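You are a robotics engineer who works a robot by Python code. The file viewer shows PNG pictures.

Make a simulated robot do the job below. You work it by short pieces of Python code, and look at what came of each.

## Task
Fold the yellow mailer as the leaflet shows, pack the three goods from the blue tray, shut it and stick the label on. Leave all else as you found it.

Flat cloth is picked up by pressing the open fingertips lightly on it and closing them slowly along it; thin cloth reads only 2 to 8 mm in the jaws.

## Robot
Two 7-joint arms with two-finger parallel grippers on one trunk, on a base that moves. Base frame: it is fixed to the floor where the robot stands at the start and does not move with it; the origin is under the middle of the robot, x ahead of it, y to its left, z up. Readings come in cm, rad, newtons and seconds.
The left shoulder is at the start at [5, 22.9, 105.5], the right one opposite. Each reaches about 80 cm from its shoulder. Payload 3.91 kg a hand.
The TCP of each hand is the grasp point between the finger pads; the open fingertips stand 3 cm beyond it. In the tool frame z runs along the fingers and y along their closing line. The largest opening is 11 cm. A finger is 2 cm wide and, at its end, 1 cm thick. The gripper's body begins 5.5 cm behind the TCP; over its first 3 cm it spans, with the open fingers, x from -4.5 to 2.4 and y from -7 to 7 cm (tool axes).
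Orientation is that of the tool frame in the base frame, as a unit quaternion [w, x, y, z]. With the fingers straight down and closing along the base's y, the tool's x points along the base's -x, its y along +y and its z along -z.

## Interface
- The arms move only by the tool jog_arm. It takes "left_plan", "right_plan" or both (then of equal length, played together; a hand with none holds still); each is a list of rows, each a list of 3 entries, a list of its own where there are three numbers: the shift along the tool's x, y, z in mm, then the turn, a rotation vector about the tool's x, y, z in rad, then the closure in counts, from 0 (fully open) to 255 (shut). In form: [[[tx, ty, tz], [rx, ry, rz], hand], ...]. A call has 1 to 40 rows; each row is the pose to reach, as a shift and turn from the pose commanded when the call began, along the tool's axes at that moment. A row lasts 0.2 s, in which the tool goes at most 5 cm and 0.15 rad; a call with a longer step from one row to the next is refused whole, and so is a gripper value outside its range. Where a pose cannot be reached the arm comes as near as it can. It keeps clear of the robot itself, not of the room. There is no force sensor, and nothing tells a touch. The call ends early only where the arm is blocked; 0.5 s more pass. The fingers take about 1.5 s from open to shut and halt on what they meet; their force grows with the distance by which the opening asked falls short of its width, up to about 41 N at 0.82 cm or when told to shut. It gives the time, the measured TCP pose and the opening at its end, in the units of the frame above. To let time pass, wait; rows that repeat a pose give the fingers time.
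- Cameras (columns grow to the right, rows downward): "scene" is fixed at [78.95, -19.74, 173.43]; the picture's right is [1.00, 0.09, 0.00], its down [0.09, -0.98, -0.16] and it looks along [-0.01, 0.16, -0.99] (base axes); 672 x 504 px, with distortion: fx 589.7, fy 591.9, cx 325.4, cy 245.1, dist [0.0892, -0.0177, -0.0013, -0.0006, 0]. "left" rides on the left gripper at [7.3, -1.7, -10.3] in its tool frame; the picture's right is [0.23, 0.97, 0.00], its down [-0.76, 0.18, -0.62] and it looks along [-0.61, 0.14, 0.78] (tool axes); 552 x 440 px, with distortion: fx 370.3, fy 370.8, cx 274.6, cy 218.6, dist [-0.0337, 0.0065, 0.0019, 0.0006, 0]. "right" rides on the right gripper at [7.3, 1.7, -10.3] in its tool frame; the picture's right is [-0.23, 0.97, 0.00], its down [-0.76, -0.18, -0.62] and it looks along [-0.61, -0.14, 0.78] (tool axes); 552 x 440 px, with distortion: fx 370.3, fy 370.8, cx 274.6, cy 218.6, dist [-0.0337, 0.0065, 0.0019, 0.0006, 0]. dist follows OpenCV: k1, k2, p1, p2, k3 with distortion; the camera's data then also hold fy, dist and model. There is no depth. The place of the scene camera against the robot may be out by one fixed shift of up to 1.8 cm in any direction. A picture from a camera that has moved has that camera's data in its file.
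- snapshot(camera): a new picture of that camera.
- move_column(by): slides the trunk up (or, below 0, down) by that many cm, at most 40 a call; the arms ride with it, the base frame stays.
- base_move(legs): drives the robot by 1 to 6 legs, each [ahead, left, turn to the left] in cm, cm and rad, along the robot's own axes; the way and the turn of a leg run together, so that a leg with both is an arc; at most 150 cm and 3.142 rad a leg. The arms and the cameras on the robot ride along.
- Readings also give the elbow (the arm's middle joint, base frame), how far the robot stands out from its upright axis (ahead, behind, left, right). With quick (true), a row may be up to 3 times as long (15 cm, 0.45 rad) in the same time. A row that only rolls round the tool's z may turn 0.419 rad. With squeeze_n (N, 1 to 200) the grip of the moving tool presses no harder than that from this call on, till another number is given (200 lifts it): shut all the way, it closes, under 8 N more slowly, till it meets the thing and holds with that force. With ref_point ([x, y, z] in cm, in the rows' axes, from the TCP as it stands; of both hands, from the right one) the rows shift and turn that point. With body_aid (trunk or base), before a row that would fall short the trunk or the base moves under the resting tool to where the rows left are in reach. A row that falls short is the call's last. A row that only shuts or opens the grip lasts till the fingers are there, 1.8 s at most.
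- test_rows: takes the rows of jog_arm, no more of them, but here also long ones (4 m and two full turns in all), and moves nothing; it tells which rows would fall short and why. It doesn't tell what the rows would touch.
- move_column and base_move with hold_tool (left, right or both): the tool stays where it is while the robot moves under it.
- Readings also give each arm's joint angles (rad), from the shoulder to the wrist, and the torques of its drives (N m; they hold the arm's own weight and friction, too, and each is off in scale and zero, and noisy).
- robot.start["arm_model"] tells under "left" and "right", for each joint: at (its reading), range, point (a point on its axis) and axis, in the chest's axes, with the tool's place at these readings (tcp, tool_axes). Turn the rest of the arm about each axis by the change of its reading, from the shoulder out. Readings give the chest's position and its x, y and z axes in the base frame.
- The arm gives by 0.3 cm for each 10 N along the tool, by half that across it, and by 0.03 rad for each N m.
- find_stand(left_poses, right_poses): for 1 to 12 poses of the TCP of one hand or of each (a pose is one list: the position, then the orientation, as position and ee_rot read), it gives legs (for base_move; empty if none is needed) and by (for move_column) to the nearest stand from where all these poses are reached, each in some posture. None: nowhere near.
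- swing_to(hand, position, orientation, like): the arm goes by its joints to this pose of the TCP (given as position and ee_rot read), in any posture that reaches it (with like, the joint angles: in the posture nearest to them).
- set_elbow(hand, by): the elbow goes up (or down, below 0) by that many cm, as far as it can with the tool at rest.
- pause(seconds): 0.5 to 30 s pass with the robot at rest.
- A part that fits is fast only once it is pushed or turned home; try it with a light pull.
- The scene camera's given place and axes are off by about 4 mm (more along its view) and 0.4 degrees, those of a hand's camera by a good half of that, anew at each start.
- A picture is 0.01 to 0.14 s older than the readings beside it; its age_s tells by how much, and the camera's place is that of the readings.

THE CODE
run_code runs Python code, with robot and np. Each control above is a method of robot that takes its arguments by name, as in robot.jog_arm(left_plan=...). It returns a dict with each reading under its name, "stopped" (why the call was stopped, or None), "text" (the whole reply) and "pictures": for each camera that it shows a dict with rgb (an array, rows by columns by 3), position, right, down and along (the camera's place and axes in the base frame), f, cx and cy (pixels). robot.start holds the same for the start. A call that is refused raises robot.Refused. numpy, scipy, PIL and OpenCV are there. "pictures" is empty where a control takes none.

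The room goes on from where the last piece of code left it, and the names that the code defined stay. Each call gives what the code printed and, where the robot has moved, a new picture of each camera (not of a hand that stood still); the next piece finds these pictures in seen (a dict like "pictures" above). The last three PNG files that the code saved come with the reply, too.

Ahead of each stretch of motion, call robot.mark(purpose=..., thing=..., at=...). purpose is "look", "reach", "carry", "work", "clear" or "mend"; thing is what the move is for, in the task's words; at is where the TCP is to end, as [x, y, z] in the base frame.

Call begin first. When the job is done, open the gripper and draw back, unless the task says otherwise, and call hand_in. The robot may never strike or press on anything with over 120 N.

Request:
begin()

```text
The code runs in /workdir/runs/start0.
time_s: 0.0
left_position: [38.67, 15.53, 103.43]
left_ee_rot: [0.0, 0.0, 1.0, 0.0]
left_width: 11.02
left_joint angles: [1.806, 0.719, -1.29, 1.916, -1.241, 1.911, -1.862]
left_joint torques: [8.04, -0.56, 7.4, -2.15, 0.04, 0.04, -0.02]
left_elbow: [28.66, 41.93, 111.61]
right_position: [38.48, -15.97, 101.15]
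right_ee_rot: [0.0, 0.001, 1.0, 0.0]
right_width: 11.03
right_joint angles: [1.595, 0.703, -1.1, 1.965, -1.351, 2.011, -1.826]
right_joint torques: [12.84, -1.37, 5.07, -0.3, 0.06, -0.05, 0.06]
right_elbow: [29.74, -41.65, 106.9]
trunk travel left (down, up): [-27.5, 22.8]
robot x, y, heading: [-0.26, 0.3, 0.002]
stands out: [43.2, 29.5, 48.4, 48.5]
chest position: [0.05, 0.05, 105.6]
chest axes: [[1.0, 0.0, 0.0], [0.0, 1.0, 0.0], [0.0, 0.0, 1.0]]
at 0 s; pictures: scene, right, left
```

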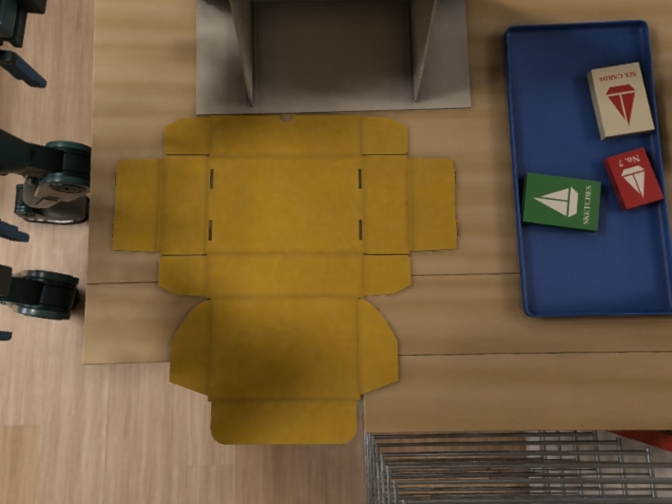

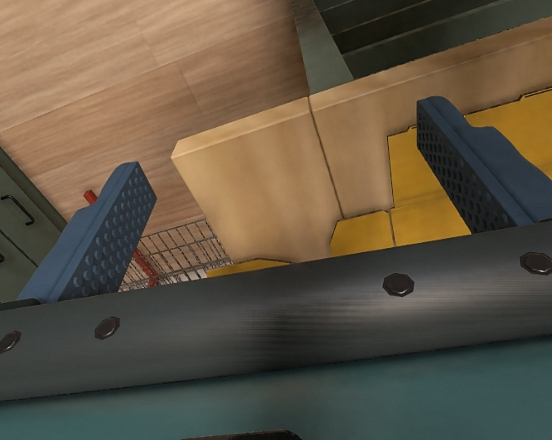

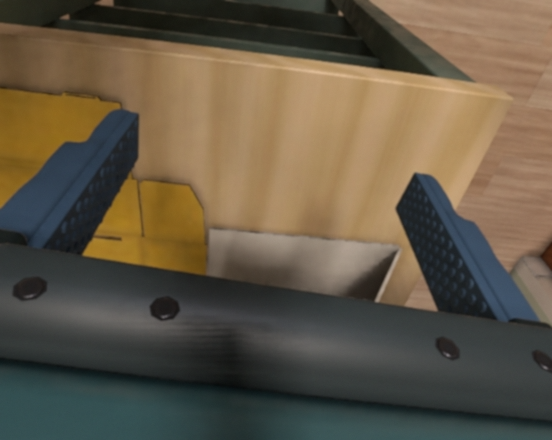

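```python
import numpy as np, json
from PIL import Image
s=robot.start
for k,v in s.items():
    if k!='pictures': print(k, v)
for k,p in s['pictures'].items():
    print(k,{a:(b if a!='rgb' else b.shape) for a,b in p.items()})
im=Image.fromarray(s['pictures']['scene']['rgb']).resize((672*2,504*2),Image.LANCZOS); im.save('scene0.png')
print([m for m in dir(robot) if not m.startswith('_')])
```

```text
stopped None
text time_s: 0.0
left_position: [38.67, 15.53, 103.43]
left_ee_rot: [0.0, 0.0, 1.0, 0.0]
left_width: 11.02
left_joint angles: [1.806, 0.719, -1.29, 1.916, -1.241, 1.911, -1.862]
left_joint torques: [8.04, -0.56, 7.4, -2.15, 0.04, 0.04, -0.02]
left_elbow: [28.66, 41.93, 111.61]
right_position: [38.48, -15.97, 101.15]
right_ee_rot: [0.0, 0.001, 1.0, 0.0]
right_width: 11.03
right_joint angles: [1.595, 0.703, -1.1, 1.965, -1.351, 2.011, -1.826]
right_joint torques: [12.84, -1.37, 5.07, -0.3, 0.06, -0.05, 0.06]
right_elbow: [29.74, -41.65, 106.9]
trunk travel left (down, up): [-27.5, 22.8]
robot x, y, heading: [-0.26, 0.3, 0.002]
stands out: [43.2, 29.5, 48.4, 48.5]
chest position: [0.05, 0.05, 105.6]
chest axes: [[1.0, 0.0, 0.0], [0.0, 1.0, 0.0], [0.0, 0.0, 1.0]]
time_s 0.0
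left_position [38.67, 15.53, 103.43]
left_ee_rot [0.0, 0.0, 1.0, 0.0]
left_width 11.02
left_joint angles [1.806, 0.719, -1.29, 1.916, -1.241, 1.911, -1.862]
left_joint torques [8.04, -0.56, 7.4, -2.15, 0.04, 0.04, -0.02]
left_elbow [28.66, 41.93, 111.61]
right_position [38.48, -15.97, 101.15]
right_ee_rot [0.0, 0.001, 1.0, 0.0]
right_width 11.03
right_joint angles [1.595, 0.703, -1.1, 1.965, -1.351, 2.011, -1.826]
right_joint torques [12.84, -1.37, 5.07, -0.3, 0.06, -0.05, 0.06]
right_elbow [29.74, -41.65, 106.9]
trunk travel left (down, up) [-27.5, 22.8]
robot x, y, heading [-0.26, 0.3, 0.002]
stands out [43.2, 29.5, 48.4, 48.5]
chest position [0.05, 0.05, 105.6]
chest axes [[1.0, 0.0, 0.0], [0.0, 1.0, 0.0], [0.0, 0.0, 1.0]]
arm_model {'left': {'at': [1.80572, 0.71977, -1.2891, 1.91602, -1.24058, 1.91114, -1.86139], 'range': [[-1.15192, 2.96706], [-0.40143, 2.56563], [-2.56563, 2.56563], [0.03491, 2.51327], [-2.86234, 2.86234], [-2.00713, 2.00713], [-3.00197, 3.00197]], 'point': [[5.0, 16.46, 0.0], [5.0, 22.9, 0.0], [11.8, 29.03, 1.63], [28.77, 41.89, 6.26], [33.13, 33.98, 10.08], [38.66, 15.56, 16.89], [38.66, 15.56, 11.39]], 'axis': [[0.0, -1.0, 0.0], [-0.2327, 0.0, 0.9725], [-0.7313, -0.6592, -0.175], [0.4018, -0.209, -0.8916], [-0.2712, 0.9028, -0.3338], [0.9577, 0.2878, 0.0004], [-0.0003, -0.0001, 1.0]], 'slides': [False, False, False, False, False, False, False], 'tcp': [38.66, 15.56, -2.11], 'tool_axes': [[-1.0, -0.0013, -0.0003], [-0.0013, 1.0, 0.0001], [0.0003, 0.0001, -1.0]]}, 'right': {'at': [1.59593, 0.70354, -1.09938, 1.96507, -1.35054, 2.00992, -1.82596], 'range': [[-1.15192, 2.96706], [-0.40143, 2.56563], [-2.56563, 2.56563], [0.03491, 2.51327], [-2.86234, 2.86234], [-2.00713, 2.00713], [-3.00197, 3.00197]], 'point': [[5.0, -16.46, 0.0], [5.0, -22.9, 0.0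], [12.09, -28.92, 0.18], [29.76, -41.6, 1.53], [33.8, -33.86, 6.01], [38.46, -15.99, 14.68], [38.46, -16.0, 9.18]], 'axis': [[0.0, -1.0, 0.0], [0.0252, 0.0, -0.9997], [0.7623, -0.6469, 0.0192], [-0.3161, -0.3463, 0.8833], [0.2285, 0.8758, 0.4252], [-0.9676, 0.2525, 0.0], [0.0, 0.0, -1.0]], 'slides': [False, False, False, False, False, False, False], 'tcp': [38.46, -16.0, -4.32], 'tool_axes': [[-1.0, 0.0001, 0.0], [0.0001, 1.0, 0.0], [0.0, 0.0, -1.0]]}}
scene {'position': array([ 78.95, -19.74, 173.43]), 'right': array([0.9961, 0.0885, 0.    ]), 'down': array([ 0.0873, -0.9829, -0.1619]), 'along': array([-0.0143,  0.1612, -0.9868]), 'f': 589.7, 'cx': 325.4, 'cy': 245.1, 'fy': 591.9, 'dist': array([ 0.0892, -0.0177, -0.0013, -0.0006,  0.    ]), 'model': 'radial', 'age_s': 0.119, 'rgb': (504, 672, 3)}
right {'position': array([ 31.  , -14.3 , 111.42]), 'right': array([2.267e-01, 9.739e-01, 2.000e-04]), 'down': array([ 0.762 , -0.1774,  0.6228]), 'along': array([ 0.6067, -0.1411, -0.7823]), 'f': 370.3, 'cx': 274.6, 'cy': 218.6, 'fy': 370.8, 'dist': array([-0.0337,  0.0065,  0.0019,  0.0006,  0.    ]), 'model': 'radial', 'age_s': 0.027, 'rgb': (440, 552, 3)}
left {'position': array([ 31.34,  13.92, 113.69]), 'right': array([-2.279e-01,  9.736e-01,  1.000e-04]), 'down': array([0.7604, 0.1779, 0.6246]), 'along': array([ 0.6082,  0.1423, -0.7809]), 'f': 370.3, 'cx': 274.6, 'cy': 218.6, 'fy': 370.8, 'dist': array([-0.0337,  0.0065,  0.0019,  0.0006,  0.    ]), 'model': 'radial', 'age_s': 0.043, 'rgb': (440, 552, 3)}
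['Refused', 'start']
at 0 s; pictures: scene0.png
```

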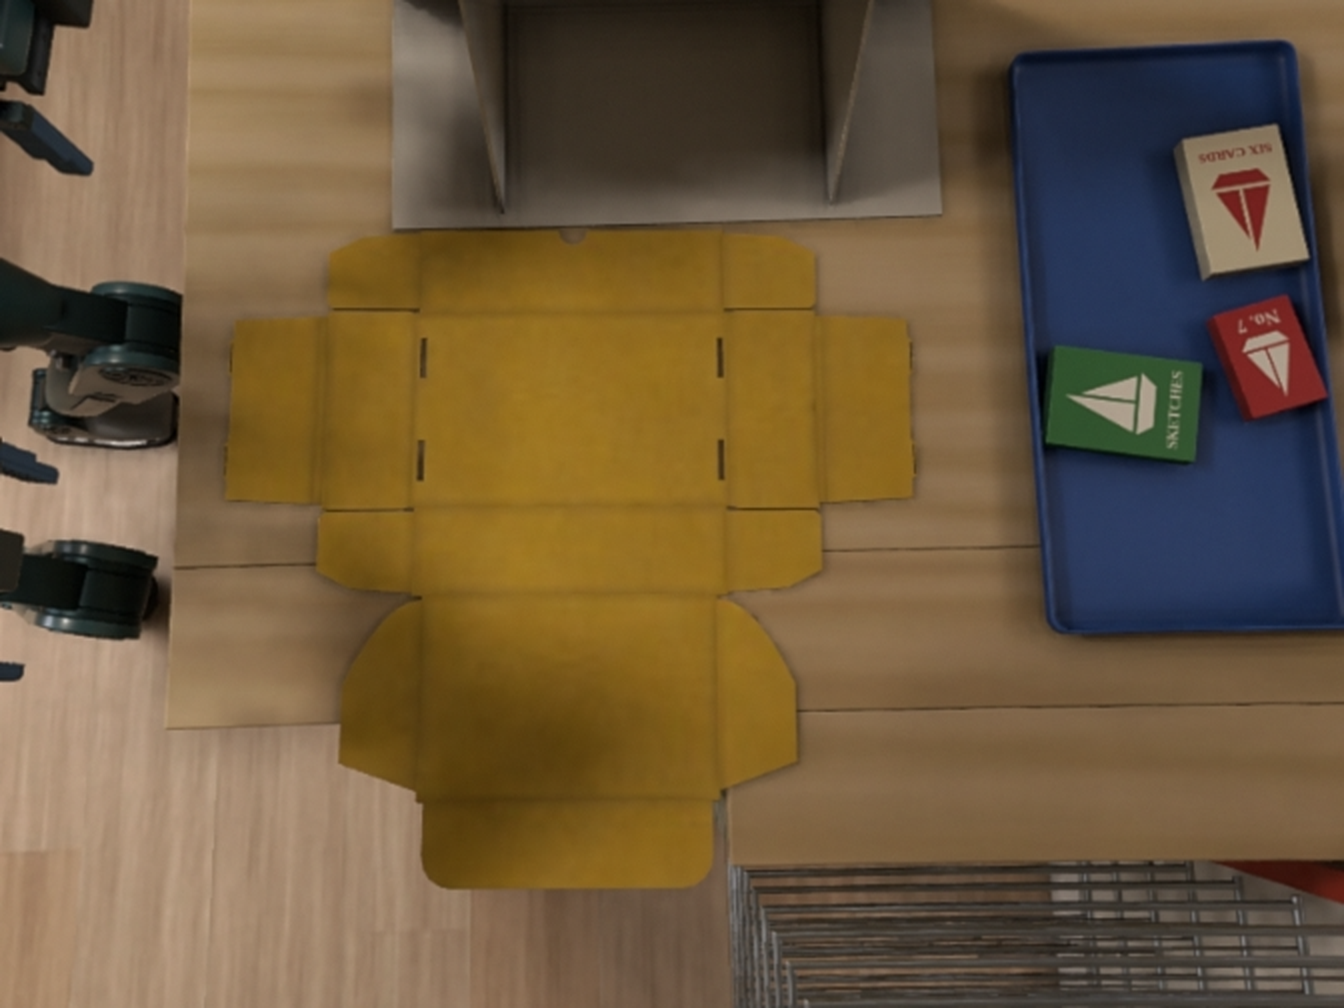

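```python
import cv2
from scipy.spatial.transform import Rotation as Rot
def ray(p,u,v):
    K=np.array([[p['f'],0,p['cx']],[0,p['fy'],p['cy']],[0,0,1.]])
    n=cv2.undistortPoints(np.array([[[u,v]]],float),K,np.array(p['dist'],float))[0,0]
    d=n[0]*np.array(p['right'])+n[1]*np.array(p['down'])+np.array(p['along'])
    return np.array(p['position'],float),d/np.linalg.norm(d)
def onz(p,u,v,z):
    o,d=ray(p,u,v); return o+d*(z-o[2])/d[2]
def onplane(p,u,v,pt,n):
    o,d=ray(p,u,v); n=np.array(n,float); return o+d*np.dot(np.array(pt)-o,n)/np.dot(d,n)
def proj(p,X):
    X=np.atleast_2d(np.array(X,float))-np.array(p['position'])
    Xc=np.stack([X@np.array(p['right']),X@np.array(p['down']),X@np.array(p['along'])],1)
    K=np.array([[p['f'],0,p['cx']],[0,p['fy'],p['cy']],[0,0,1.]])
    return cv2.projectPoints(Xc,np.zeros(3),np.zeros(3),K,np.array(p['dist'],float))[0][:,0]
def tri(obs):
    A=np.zeros((3,3));b=np.zeros(3);R=[]
    for p,u,v in obs:
        o,d=ray(p,u,v);M=np.eye(3)-np.outer(d,d);A+=M;b+=M@o;R.append((o,M))
    X=np.linalg.solve(A,b)
    return X.round(2),[round(float(np.linalg.norm(M@(X-o))),2) for o,M in R]
def crop(p,box,sc,name,grid=False):
    rgb=p['rgb'] if isinstance(p,dict) else p
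    im=Image.fromarray(rgb).crop(box); im=im.resize((im.width*sc,im.height*sc),Image.BICUBIC)
    if grid:
        from PIL import ImageDraw
        d=ImageDraw.Draw(im); st=grid if grid is not True else 20
        for u in range((box[0]//st+1)*st,box[2],st):
            x=(u-box[0]+.5)*sc; d.line([(x,0),(x,8)],fill=(255,0,0)); d.text((x+2,8),str(u),fill=(255,255,255))
        for v in range((box[1]//st+1)*st,box[3],st):
            y=(v-box[1]+.5)*sc; d.line([(0,y),(8,y)],fill=(255,0,0)); d.text((10,y-5),str(v),fill=(255,255,255))
    im.save(name)
P0=s['pictures']
S,Rr,L=P0['scene'],P0['right'],P0['left']
print('table corner',tri([(S,83.5,364),(Rr,172,156)]))
print('seam',tri([(S,86.5,284),(Rr,309,107)]))
print('flap corner',tri([(S,112.5,249.5),(Rr,388,137)]))
print('flap corner L',tri([(S,117,160),(L,122,104)]))
print('ear L',tri([(S,164,154),(L,140,181)]))
print('jig corner',tri([(S,196,114),(L,209,229)]))
crop(Rr,(140,60,552,300),3,'a.png',True);crop(L,(0,0,552,320),2,'b.png',True);crop(S,(80,0,480,300),3,'c.png',True)
```

```text
table corner (array([ 43.86, -25.95,  83.95]), [0.17, 0.17])
seam (array([ 42.37, -14.18,  83.65]), [0.02, 0.02])
flap corner (array([45.77, -8.65, 84.65]), [0.11, 0.11])
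flap corner L (array([44.8 ,  4.79, 85.54]), [0.08, 0.08])
ear L (array([51.75,  6.33, 85.69]), [0.11, 0.11])
jig corner (array([55.89, 13.09, 85.78]), [0.11, 0.11])
at 0 s; pictures: a.png, b.png, c.png
```

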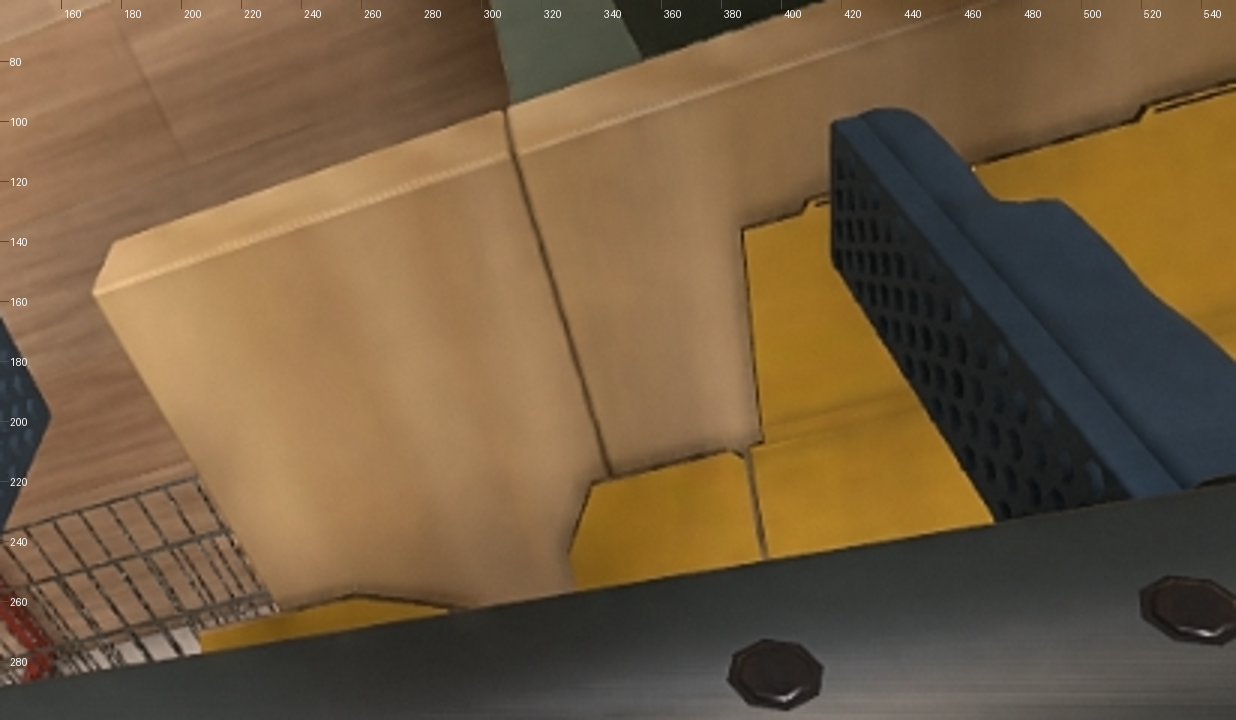

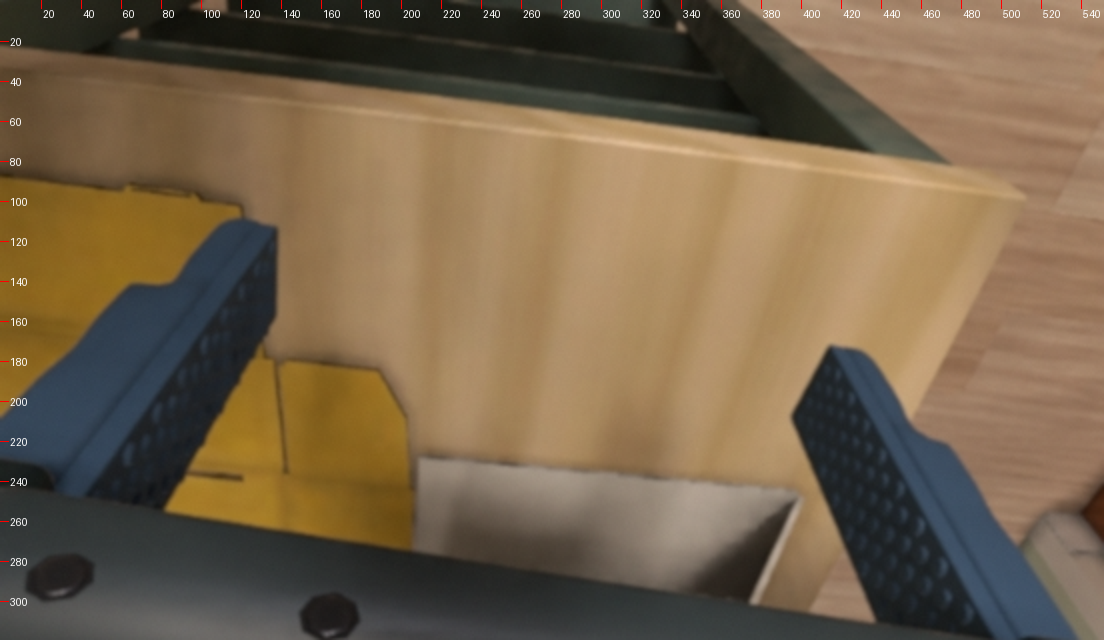

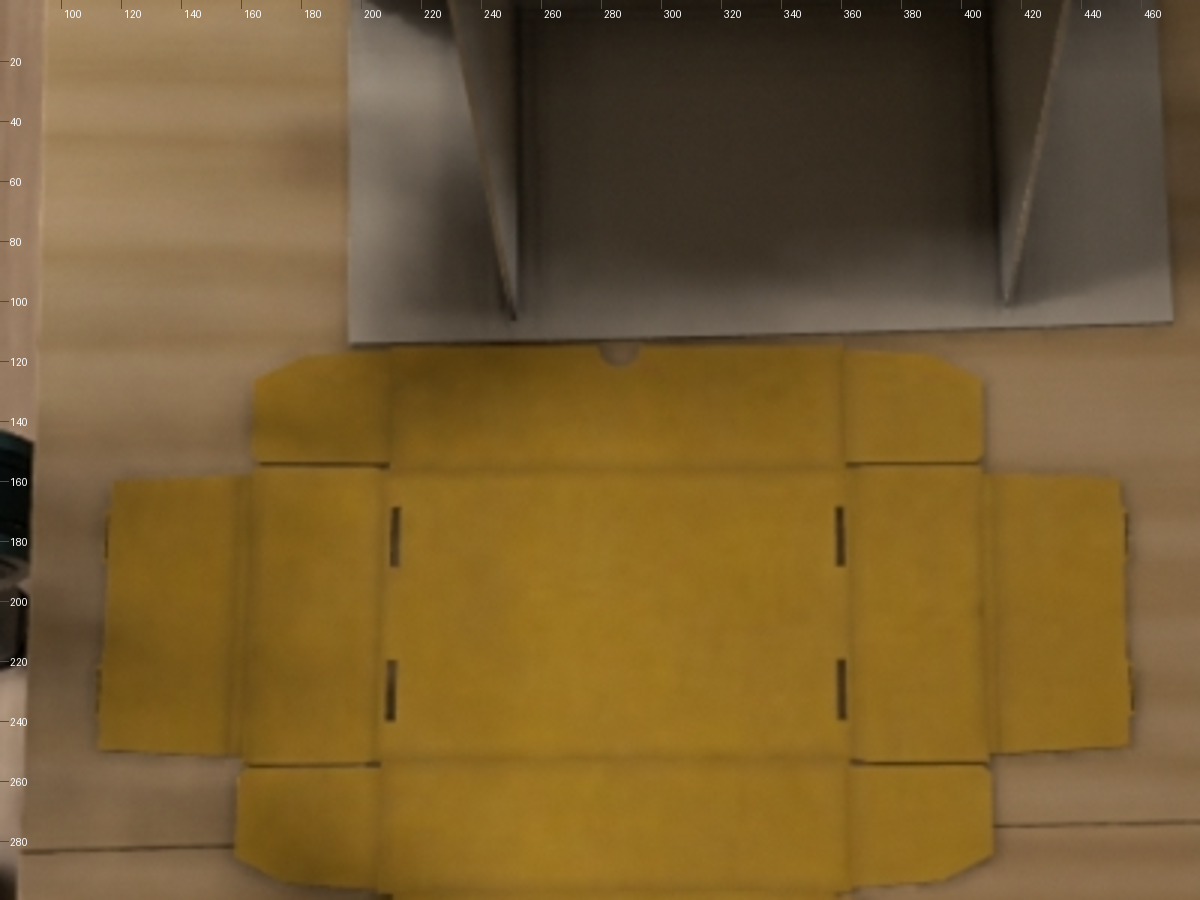

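```python
from scipy.spatial.transform import Slerp
def q2R(q): return Rot.from_quat([q[1],q[2],q[3],q[0]])
def R2q(R): q=R.as_quat(); return [float(q[3]),float(q[0]),float(q[1]),float(q[2])]
DOWN=q2R([0,0,1,0])
def Rx(a): return Rot.from_euler('x',a,degrees=True)
def Ry(a): return Rot.from_euler('y',a,degrees=True)
def Rz(a): return Rot.from_euler('z',a,degrees=True)
last=dict(s)
CMD={h:[np.array(s[h+'_position'],float),q2R(s[h+'_ee_rot']),0] for h in('left','right')}
def sync(r,hands=('left','right')):
    global last
    last=r
    for h in hands:
        CMD[h][0]=np.array(r[h+'_position'],float);CMD[h][1]=q2R(r[h+'_ee_rot'])
def seg(a,b,n):
    sl=Slerp([0,1],Rot.concatenate([a[1],b[1]]))
    return [(a[0]+(b[0]-a[0])*t,sl(t),a[2]+(b[2]-a[2])*t) for t in np.arange(1,n+1)/n]
def nsteps(a,b,v=4.0,w=0.13):
    return max(1,int(np.ceil(max(np.linalg.norm(b[0]-a[0])/v,(a[1].inv()*b[1]).magnitude()/w)-1e-6)))
def torows(h,path):
    p0,R0,_=CMD[h]
    return [[[float(x) for x in R0.inv().apply(p-p0)*10],[float(x) for x in (R0.inv()*R).as_rotvec()],int(round(g))] for p,R,g in path]
def show(r):
    print('t',r['time_s'],'stopped',r['stopped'])
    for h in('left','right'):
        e=np.array(r[h+'_position'])-CMD[h][0]; a=(CMD[h][1].inv()*q2R(r[h+'_ee_rot'])).magnitude()
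        print(h,r[h+'_position'],'err',e.round(2),round(a,3),'w',r[h+'_width'],'q',r[h+'_joint angles'],'elb',r[h+'_elbow'])
    print('base',r['robot x, y, heading'],'chest',r['chest position'])
A=(CMD['left'][0],CMD['left'][1],0);B=(CMD['right'][0],CMD['right'][1],0)
tl=(np.array([40,20,130.]),Rz(-8)*Ry(-32)*DOWN,0);tr=(np.array([40,-22,130.]),Rz(0)*Ry(-32)*DOWN,0)
print(tl[1].as_matrix().round(2))
n=max(nsteps(A,tl),nsteps(B,tr))
pl,pr=seg(A,tl,n),seg(B,tr,n)
t=robot.test_rows(left_plan=torows('left',pl),right_plan=torows('right',pr));print(t['text'])
```

```text
[[-0.84  0.14  0.52]
 [ 0.12  0.99 -0.07]
 [-0.53  0.   -0.85]]
every row is in reach
at 0 s; pictures: scene
```

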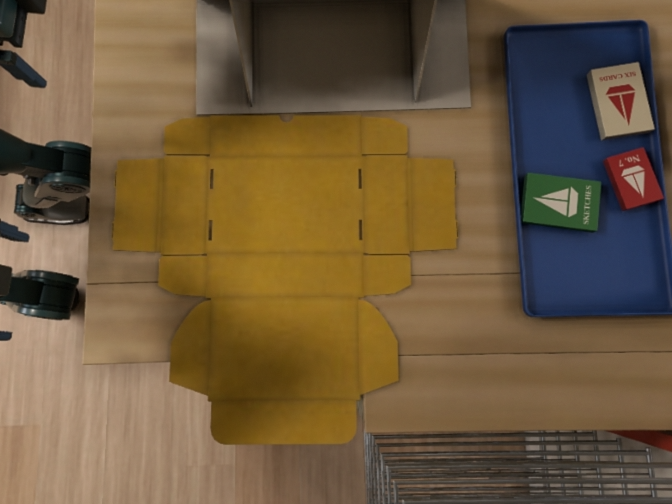

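```python
robot.mark(purpose='look',thing='leaflet and label',at=[40,20,130])
r=robot.jog_arm(left_plan=torows('left',pl),right_plan=torows('right',pr))
CMD['left']=list(tl);CMD['right']=list(tr);last=r;show(r)
P1={c:robot.snapshot(camera=c)['pictures'][c] for c in('left','right')}
for c in P1:
    Image.fromarray(P1[c]['rgb'][:300][::-1,::-1]).resize((1104,600),Image.BICUBIC).save(c+'1.png')
```

```text
t 2.1 stopped None
left [39.92, 20.18, 130.09] err [-0.08  0.18  0.09] 0.006 w 11.02 q [2.571, 0.695, -1.539, 1.475, -1.194, 1.859, -2.398] elb [18.5, 41.19, 126.61]
right [40.07, -22.05, 130.06] err [ 0.07 -0.05  0.06] 0.006 w 11.03 q [2.515, 0.705, -1.459, 1.478, -1.29, 1.951, -2.3] elb [19.34, -41.69, 125.54]
base [-0.26, 0.3, 0.002] chest [0.07, 0.05, 105.56]
at 2 s; pictures: scene, right, left, left1.png, right1.png
```

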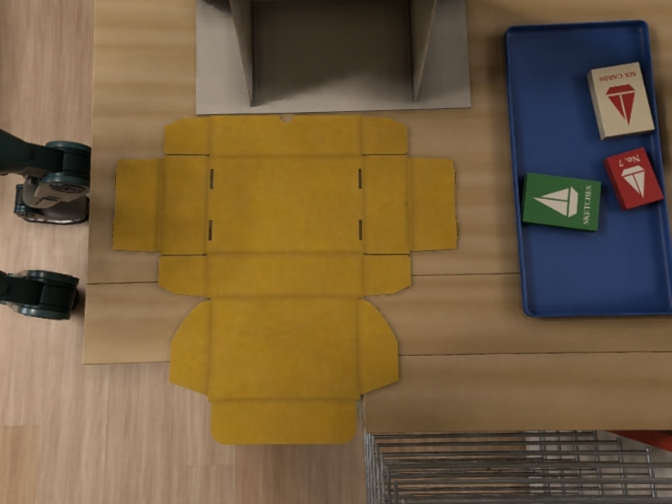

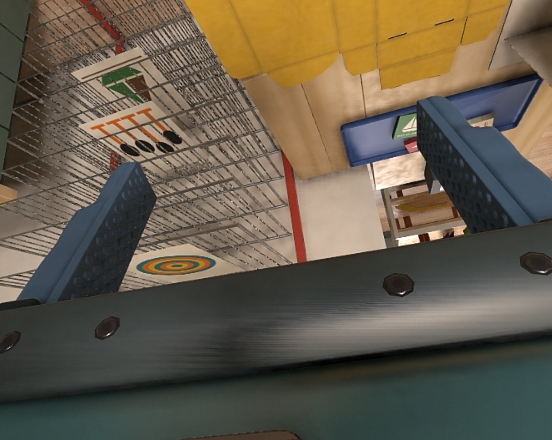

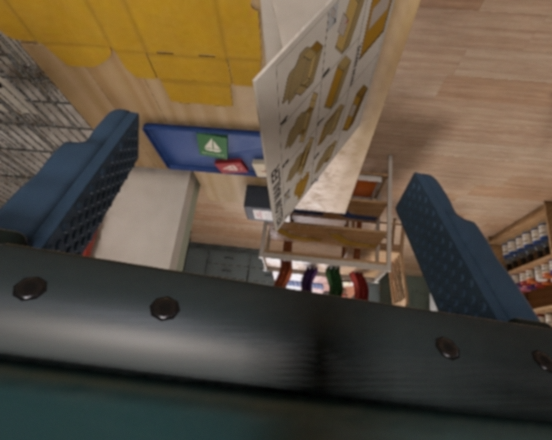

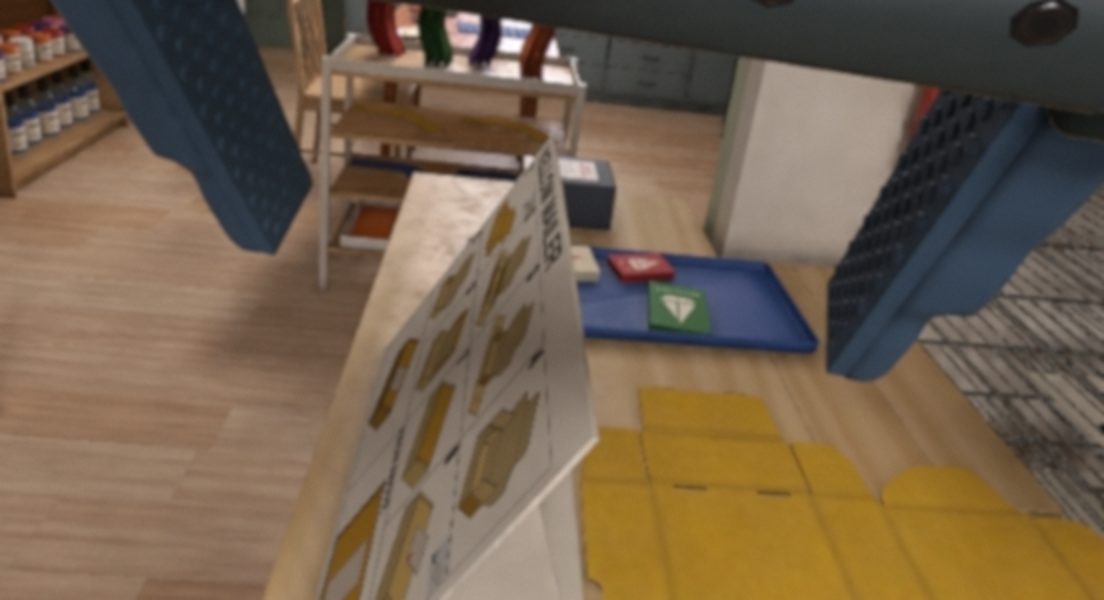

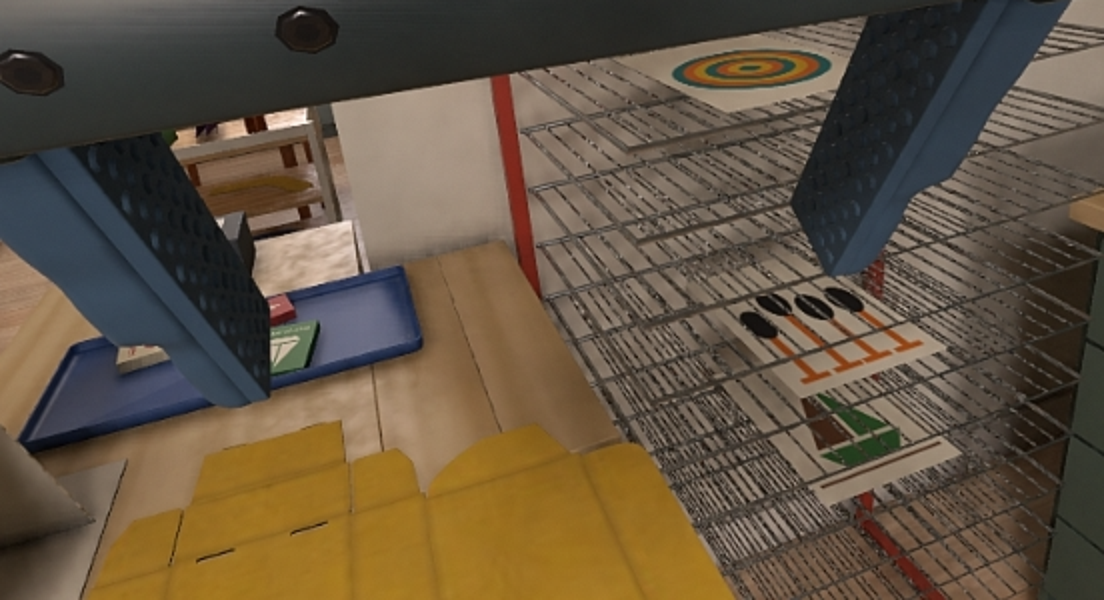

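```python
L1,R1=P1['left'],P1['right']
crop(L1,(230,0,430,240),5,'a.png',True)
crop(R1,(320,0,552,200),5,'b.png',True)
print(L1['position'],R1['position'])
# slots
crop(L1,(0,0,280,200),4,'c.png',True)
```

```text
[ 28.11  20.05 134.98] [ 28.35 -20.42 134.97]
at 2 s; pictures: a.png, b.png, c.png
```

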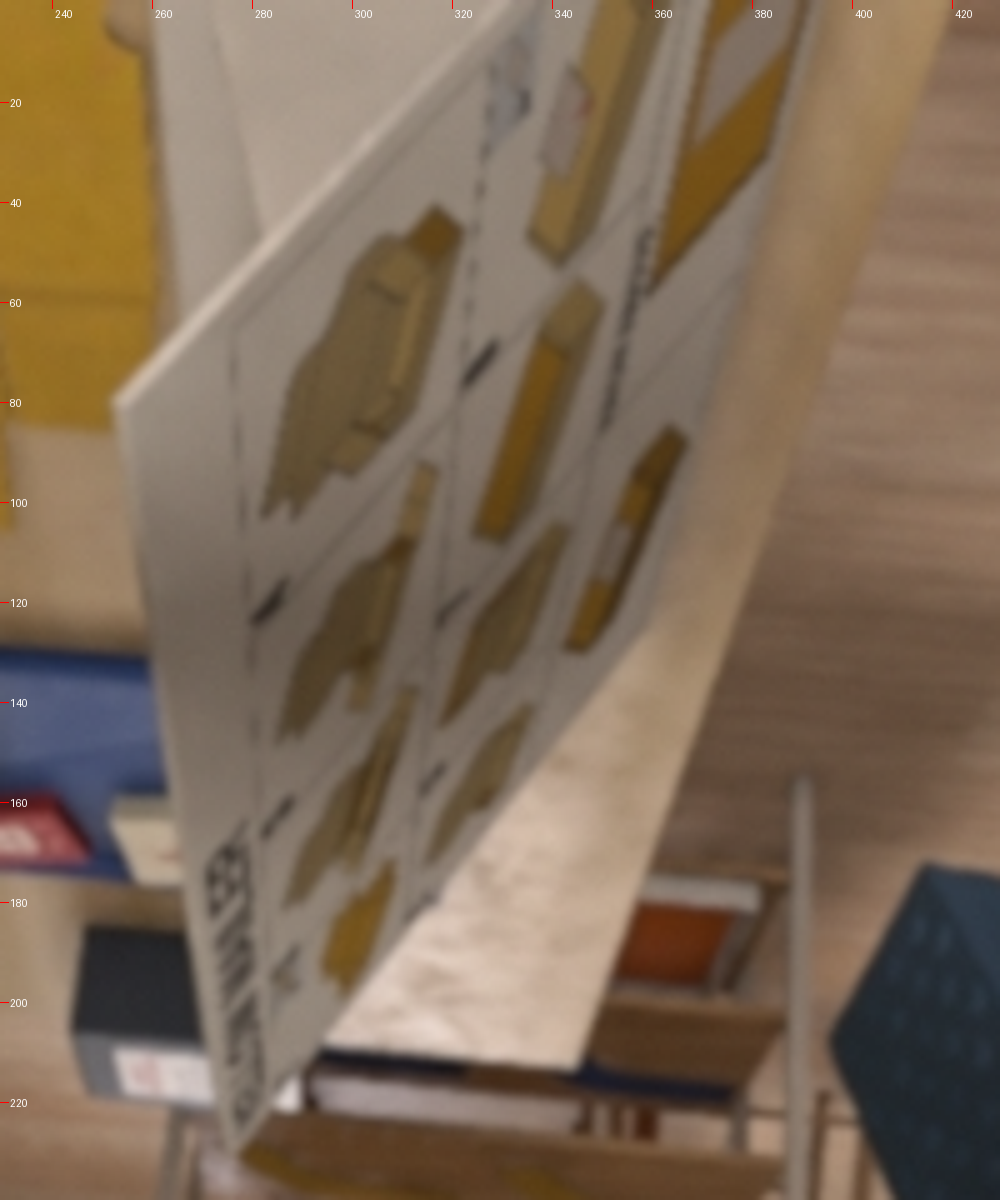

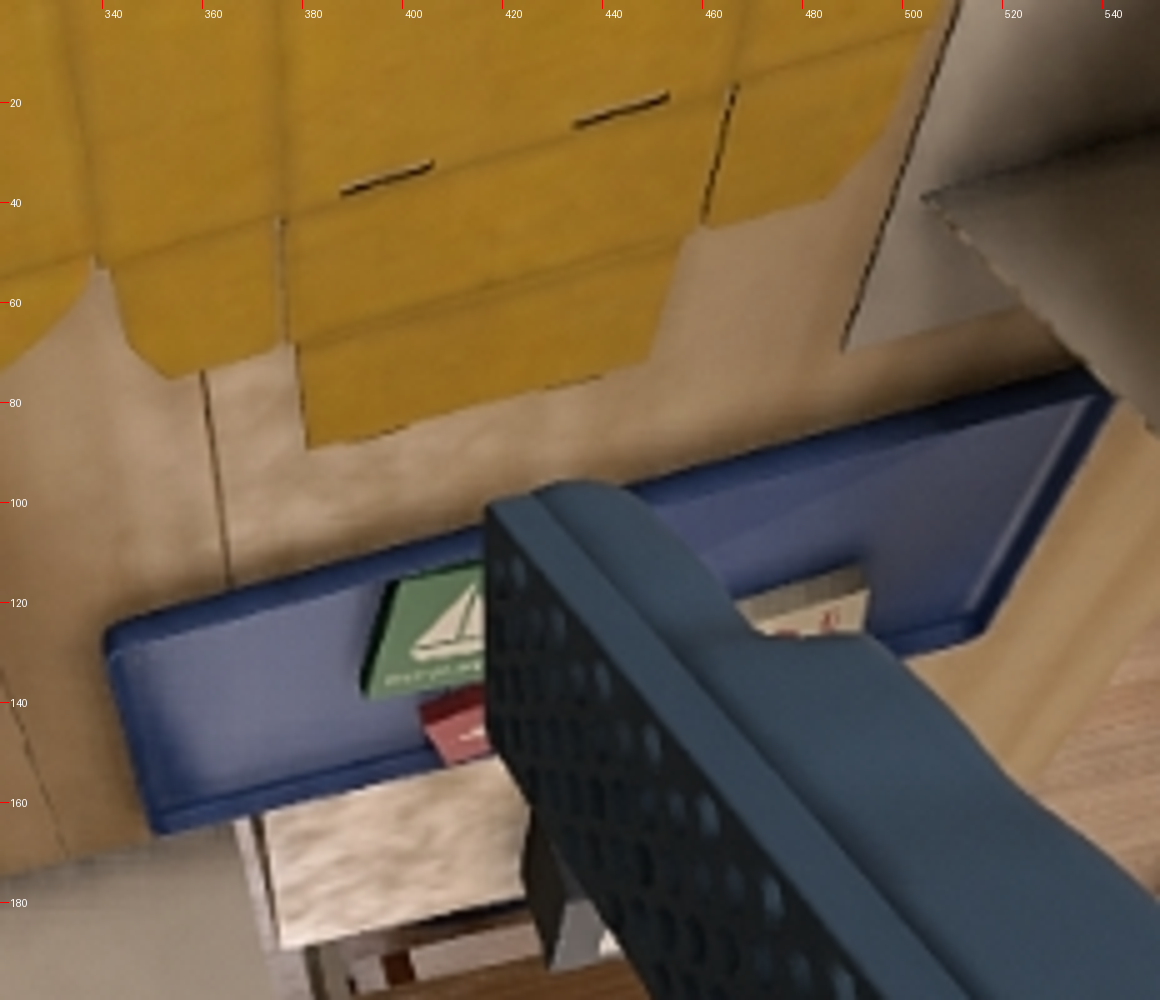

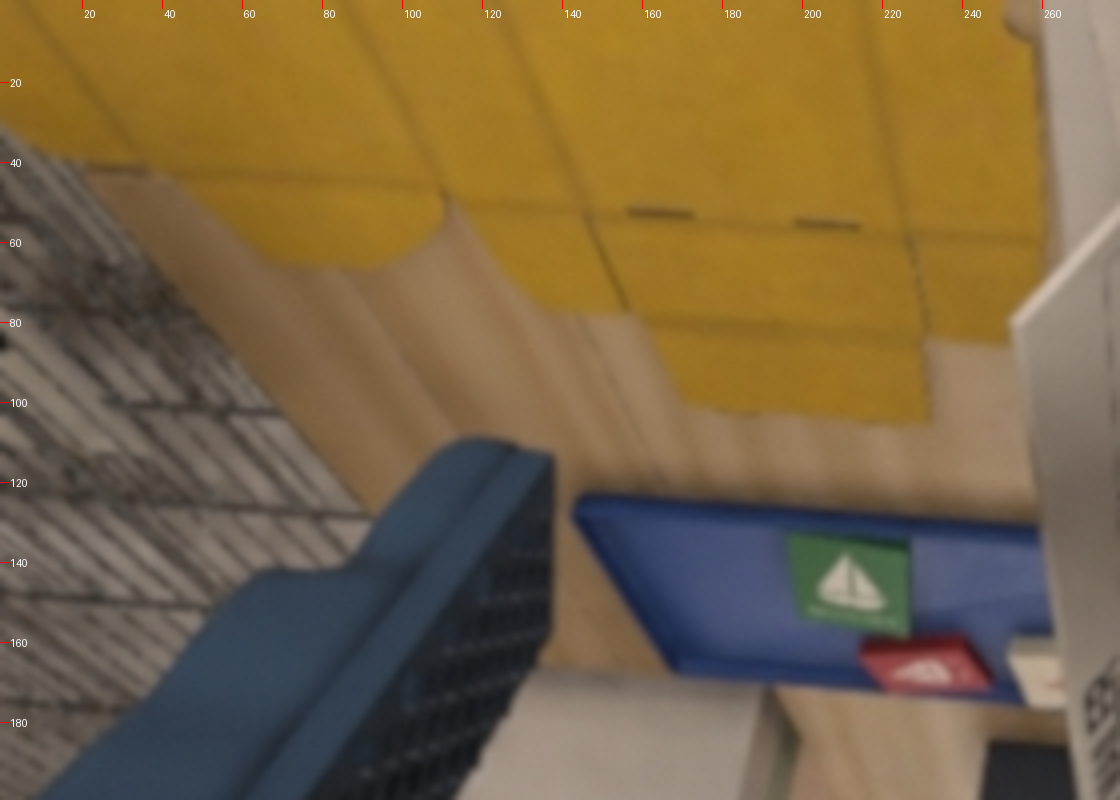

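```python
pts={'slotA_in':((173,53),(406,32.3),(360.3,219.5)),'slotA_out':((156.5,52),(387.5,38),(360.5,239.5)),
 'slotB_in':((198,55),(434.3,24.7),(360,188.3)),'slotB_out':((214.3,56),(453,18.5),(359.5,168.5)),
 'flapc1':((170,100.5),(381,89),(456,248)),'flapc2':((232,105),(449,71),(453,159.5)),
 'traycorner':((143,125),(341,127),(524,316))}
for k,(a,b,c) in pts.items():
    X,e=tri([(L1,*a),(R1,*b)]);print(k,X,e,onz(S,*c,X[2]).round(2),(onz(S,*c,X[2])-X).round(2))
for nm,uv in {'TL':(252.5,80),'TR':(276,231),'BR':(359,127)}.items():
    print(nm,[onplane(L1,*uv,[x,0,0],[1,0,0]).round(1) for x in (56,97)])
print(onz(L,400,247,85.3),onz(L,209,229,85.3),onz(L,512,97,85))
print('table far corner',onz(L1,345,213,85),onz(R1,376,189,85),onz(R1,368,163,85),'block',onz(L1,247,185,85))
```

```text
slotA_in [81.19 -1.23 86.19] [0.32, 0.32] [82.59 -1.14 86.19] [1.4  0.09 0.  ]
slotA_out [81.56 -4.35 86.14] [0.31, 0.31] [82.86 -4.17 86.14] [1.3  0.18 0.  ]
slotB_in [80.75  3.44 86.32] [0.3, 0.3] [82.15  3.63 86.32] [1.4  0.19 0.  ]
slotB_out [80.35  6.44 86.34] [0.35, 0.35] [81.83  6.7  86.34] [1.48 0.26 0.  ]
flapc1 [95.14 -4.53 86.42] [0.35, 0.35] [97.09 -4.25 86.42] [1.95 0.28 0.  ]
flapc2 [94.03  9.01 86.32] [0.28, 0.28] [95.9   9.32 86.32] [1.87 0.31 0.  ]
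traycorner [105.76 -13.22  86.81] [0.36, 0.36] [107.21 -13.37  86.81] [ 1.45 -0.15  0.  ]
TL [array([ 56. ,  16.8, 111.5]), array([97. , 12. , 76.9])]
TR [array([ 56. ,  20.8, 125.8]), array([ 97. ,  21.8, 112.3])]
BR [array([ 56.,  27., 115.]), array([97. , 37.2, 85.6])]
[54.15387427 32.76826847 85.3       ] [56.25346809 12.9748322  85.3       ] [37.2907132  34.70992813 85.        ]
table far corner [149.0353374   46.56163511  85.        ] [151.77276106  -1.73027155  85.        ] [130.35912613  -5.46236759  85.        ] block [136.89976032  11.65225616  85.        ]
at 2 s; pictures: none, as the robot has not moved
```

```python
CAM={}
for h in('left','right'):
    p=P1[h];R=q2R(last[h+'_ee_rot']);t=np.array(last[h+'_position'])
    CAM[h]=dict(pos=R.inv().apply(p['position']-t),right=R.inv().apply(p['right']),down=R.inv().apply(p['down']),along=R.inv().apply(p['along']))
    print(h,{k:v.round(3) for k,v in CAM[h].items()})
def vcam(h,pos,R):
    p=dict(P1[h]);c=CAM[h]
    p['position']=np.array(pos)+R.apply(c['pos'])
    for k in('right','down','along'):p[k]=R.apply(c[k])
    return p
leaf=np.array([[56,16.8,111.5],[97,21.8,112.3],[95,37,86],[54.2,32.8,86]])
for az,pi,cp in [(-66,33,(58,58,124)),(-72,33,(60,60,124)),(-75,30,(62,56,126)),(-70,35,(58,60,122))]:
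    R=Rz(az)*Ry(-pi)*DOWN;pos=np.array(cp)-R.apply(CAM['left']['pos'])
    w=pos-R.apply([0,0,19])
    print(az,pi,pos.round(1),'wrist d',np.linalg.norm(w-[5,22.9,105.5]).round(1),proj(vcam('left',pos,R),leaf).round(0).tolist())
    T=(pos,R,0);n=nsteps(CMD['left'],T)
    print(robot.test_rows(left_plan=torows('left',seg(CMD['left'],T,n)))['text'])
```

```text
left {'pos': array([  7.363,  -1.745, -10.303]), 'right': array([ 0.228,  0.974, -0.002]), 'down': array([-0.76 ,  0.177, -0.625]), 'along': array([-0.608,  0.144,  0.781])}
right {'pos': array([  7.369,   1.686, -10.343]), 'right': array([-0.228,  0.974, -0.001]), 'down': array([-0.761, -0.179, -0.623]), 'along': array([-0.607, -0.142,  0.782])}
-66 33 [ 64.4  47.9 119.4] wrist d 71.6 [[34.0, 177.0], [362.0, 270.0], [447.0, 59.0], [124.0, -153.0]]
left hand would fall short: row 4, 5, 6, 7, 8, 9, 10 (row 4: joint 7 at its end (1 is at the shoulder); short by 2.4 cm and 0.07 rad; no clear posture reaches the last pose from here; it does with the base 14.1 cm ahead and 14.1 to the left; with body_aid the robot looks for a place from which the rows are in reach)
-72 33 [ 65.3  49.3 119.4] wrist d 73.9 [[60.0, 191.0], [382.0, 271.0], [461.0, 52.0], [127.0, -119.0]]
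left hand would fall short: row 4, 5, 6, 7, 8, 9, 10, 11 (row 4: joint 7 at its end (1 is at the shoulder); short by 2.0 cm and 0.052 rad; no clear posture reaches the last pose from here; it does with the base 14.1 cm ahead and 14.1 to the left; with body_aid the robot looks for a place from which the rows are in reach)
-75 30 [ 66.7  45.3 120.8] wrist d 74.2 [[63.0, 182.0], [411.0, 268.0], [487.0, 28.0], [131.0, -145.0]]
left hand would fall short: row 4, 5, 6, 7, 8, 9, 10 (row 4: joint 7 at its end (1 is at the shoulder); short by 3.4 cm and 0.105 rad; no clear posture reaches the last pose from here; it does with the base 20.0 cm ahead and 0.0 to the left and the trunk moved by 15.0; with body_aid the robot looks for a place from which the rows are in reach)
-70 35 [ 63.7  49.4 117.8] wrist d 71.8 [[62.0, 196.0], [379.0, 275.0], [465.0, 60.0], [134.0, -122.0]]
left hand would fall short: row 4, 5, 6, 7, 8, 9, 10 (row 4: joint 6, 7 at its end (1 is at the shoulder); short by 2.7 cm and 0.07 rad; no clear posture reaches the last pose from here; it does with the base 14.1 cm ahead and 14.1 to the left; with body_aid the robot looks for a place from which the rows are in reach)
at 2 s; pictures: scene
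```

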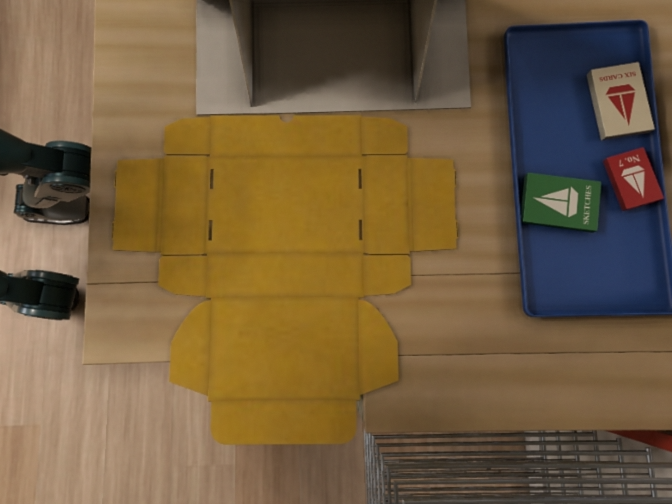

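```python
from scipy.optimize import least_squares
AM=s['arm_model']
def fk(h,q,full=False):
    m=AM[h];R=np.eye(3);t=np.zeros(3);pts=[];axs=[]
    for i in range(7):
        a=np.array(m['axis'][i],float);a/=np.linalg.norm(a);p=np.array(m['point'][i])
        pts.append(R@p+t);axs.append(R@a)
        Ri=cv2.Rodrigues(a*(q[i]-m['at'][i]))[0]
        t=t+R@(p-Ri@p);R=R@Ri
    T=R@np.array(m['tcp'])+t;Ra=R@np.array(m['tool_axes']).T
    return (T,Ra,np.array(pts),np.array(axs)) if full else (T,Ra)
for h in('left','right'):
    T,Ra=fk(h,last[h+'_joint angles']);print(T+last['chest position'],last[h+'_position'],(Rot.from_matrix(Ra).inv()*q2R(last[h+'_ee_rot'])).magnitude())
def ik(h,pos,R,q0,it=60):
    rg=np.array(AM[h]['range']);q=np.array(q0,float);Rm=R.as_matrix()
    for i in range(it):
        T,Ra,pts,axs=fk(h,q,True)
        e=np.r_[(pos-T)/30,cv2.Rodrigues(Rm@Ra.T)[0][:,0]]
        if np.linalg.norm(e)<2e-3:break
        J=np.vstack([np.cross(axs,T-pts).T/30,axs.T])
        free=np.ones(7,bool)
        for _ in range(3):
            Jf=J*free;dq=Jf.T@np.linalg.solve(Jf@Jf.T+2e-3*np.eye(6),e)
            bad=((q<=rg[:,0]+.031)&(dq<0))|((q>=rg[:,1]-.031)&(dq>0))
            if not bad.any():break
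            free&=~bad
        dq*=min(1,.3/np.abs(dq).max());q=np.clip(q+dq,rg[:,0]+.03,rg[:,1]-.03)
    return q,np.linalg.norm(e)
SOFF=np.array([-1.45,-0.2,0.])
def scn(p):
    p=dict(p);p['position']=np.array([78.95,-19.74,173.43])+SOFF;return p
def topview(p,x0,x1,y0,y1,z,sc=16,name=None,grid=5):
    xs=np.arange(x0,x1,1/sc);ys=np.arange(y1,y0,-1/sc)
    X,Y=np.meshgrid(xs,ys);uv=proj(p,np.c_[X.ravel(),Y.ravel(),np.full(X.size,z)]).astype(np.float32)
    im=cv2.remap(p['rgb'],uv[:,0].reshape(X.shape),uv[:,1].reshape(X.shape),cv2.INTER_CUBIC)
    im=np.ascontiguousarray(im)
    if grid:
        for x in np.arange(np.ceil(x0/grid)*grid,x1,grid):
            cv2.putText(im,'%g'%x,(int((x-x0)*sc)+2,12),0,.4,(255,255,255),1)
            for y in np.arange(np.ceil(y0/grid)*grid,y1,grid):
                cv2.drawMarker(im,(int(round((x-x0)*sc)),int(round((y1-y)*sc))),(0,255,255),cv2.MARKER_CROSS,5)
        for y in np.arange(np.ceil(y0/grid)*grid,y1,grid):cv2.putText(im,'%g'%y,(2,int((y1-y)*sc)+4),0,.4,(255,255,255),1)
    if name:Image.fromarray(im).save(name)
    return im
S1=scn(robot.snapshot(camera='scene')['pictures']['scene'])
topview(S1,35,105,-42,22,86.1,16,'a.png');
```

```text
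[ 39.98542611  20.22051593 130.20836275] [39.92, 20.18, 130.09] 0.002555797913884275
[ 40.16022467 -22.00951174 130.08005882] [40.07, -22.05, 130.06] 0.0006134899103333474
at 2 s; pictures: a.png
```

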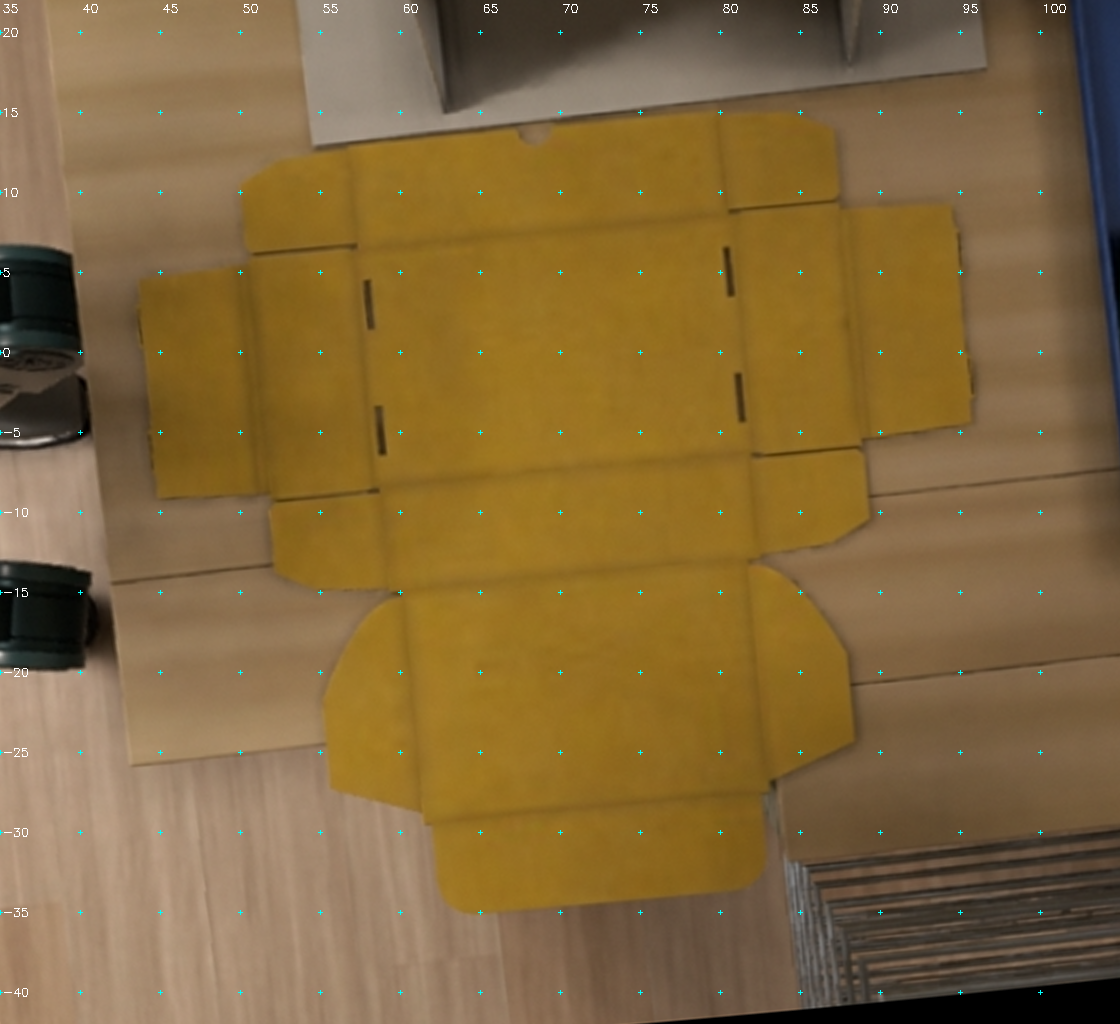

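```python
print(last['stands out'])
# masks of what the open gripper hides
MASK={}
m=np.ones((440,552),np.uint8)
cv2.fillPoly(m,[np.array([[0,235],[552,320],[552,440],[0,440]]),np.array([[0,205],[65,140],[118,106],[140,112],[140,162],[80,255],[0,245]]),np.array([[393,207],[413,170],[435,175],[535,320],[437,315]])],0);MASK['left']=m
MASK['right']=np.ones((440,552),np.uint8)
cv2.fillPoly(MASK['right'],[np.array([[0,303],[552,218],[552,440],[0,440]]),np.array([[415,98],[440,93],[552,178],[552,225],[470,235],[415,150]]),np.array([[137,160],[158,198],[115,290],[15,303],[75,210],[115,165]])],0)
gu,gv=np.meshgrid(np.linspace(0.02,.98,9),np.linspace(0.05,.97,7))
G=(leaf[0]*((1-gu)*(1-gv))[...,None]+leaf[1]*(gu*(1-gv))[...,None]+leaf[2]*(gu*gv)[...,None]+leaf[3]*((1-gu)*gv)[...,None]).reshape(-1,3)
ch=np.array(last['chest position']);rng=np.random.default_rng(0);res=[]
q0=np.array(last['left_joint angles']);rg=np.array(AM['left']['range'])
nrm=np.cross(leaf[3]-leaf[0],leaf[1]-leaf[0]);nrm/=np.linalg.norm(nrm);nrm*=np.sign(nrm[1])
def score(q):
    T,Ra,pts,_=fk('left',q,True);T=T+ch;R=Rot.from_matrix(Ra);c=vcam('left',T,R)
    d=G-c['position'];dep=d@c['along']
    if dep.min()<5 or T[2]<100 or (T-leaf[0])@nrm<15:return -1
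    uv=proj(c,G);ins=(uv[:,0]>0)&(uv[:,0]<551)&(uv[:,1]>0)&(uv[:,1]<439)
    vis=np.zeros(len(G));vis[ins]=MASK['left'][uv[ins,1].astype(int),uv[ins,0].astype(int)]
    dist=np.linalg.norm(d,axis=1);px=370/dep*(-(d@nrm)/dist)
    return vis.mean()**3*np.percentile(px,20)-0.12*np.linalg.norm(q-q0)
best=[]
for tr_ in range(6):
    R=Rz(-50)*Ry(-33)*DOWN*Rz(-tr_*25)
    q,e=ik('left',np.array([50,48,118.])-ch,R,q0);sc=score(q)
    for i in range(700):
        qq=np.clip(q+rng.normal(0,.15*(1-i/760),7),rg[:,0]+.12,rg[:,1]-.12);qq[3]=max(qq[3],.45);s2=score(qq)
        if s2>sc:q,sc=qq,s2
    T,Ra=fk('left',q);best.append((sc,q));print(round(sc,2),q.round(2),(T+ch).round(1),Ra[:,2].round(2),Ra[:,0].round(2),proj(vcam('left',T+ch,Rot.from_matrix(Ra)),leaf).round(0).tolist())
```

```text
[43.2, 29.5, 47.5, 48.1]
3.09 [ 0.96  0.92  0.02  1.24 -1.31  1.8  -2.79] [ 50.4  41.8 107.5] [ 0.4  -0.82 -0.42] [-0.91 -0.28 -0.31] [[75.0, -9.0], [176.0, 260.0], [363.0, 275.0], [494.0, 25.0]]
3.64 [ 1.83  1.03 -1.    0.85 -0.97  1.89 -2.61] [ 49.6  42.4 118.4] [ 0.28 -0.79 -0.55] [-0.95 -0.3  -0.05] [[178.0, -16.0], [150.0, 258.0], [324.0, 283.0], [483.0, 84.0]]
3.54 [ 2.    1.1  -1.25  0.88 -0.84  1.89 -2.45] [ 46.9  43.9 120.1] [ 0.28 -0.79 -0.55] [-0.92 -0.39  0.08] [[187.0, -13.0], [116.0, 236.0], [280.0, 279.0], [442.0, 120.0]]
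3.58 [ 2.01  1.11 -1.46  0.68 -0.6   1.86 -2.59] [ 48.1  47.6 117.9] [ 0.31 -0.86 -0.4 ] [-0.91 -0.4   0.15] [[222.0, -42.0], [131.0, 208.0], [286.0, 280.0], [467.0, 124.0]]
3.75 [ 2.09  1.03 -1.59  0.7  -0.68  1.88 -2.88] [ 49.4  45.1 117.5] [ 0.26 -0.79 -0.55] [-0.97 -0.24 -0.1 ] [[152.0, -14.0], [154.0, 260.0], [328.0, 275.0], [460.0, 59.0]]
4.87 [ 2.07  1.09 -1.67  0.55 -0.37  1.58 -1.45] [ 52.8  51.8 120.3] [ 0.59 -0.78 -0.18] [-0.1  -0.29  0.95] [[450.0, 53.0], [155.0, -11.0], [135.0, 186.0], [358.0, 292.0]]
at 2 s; pictures: none, as the robot has not moved
```

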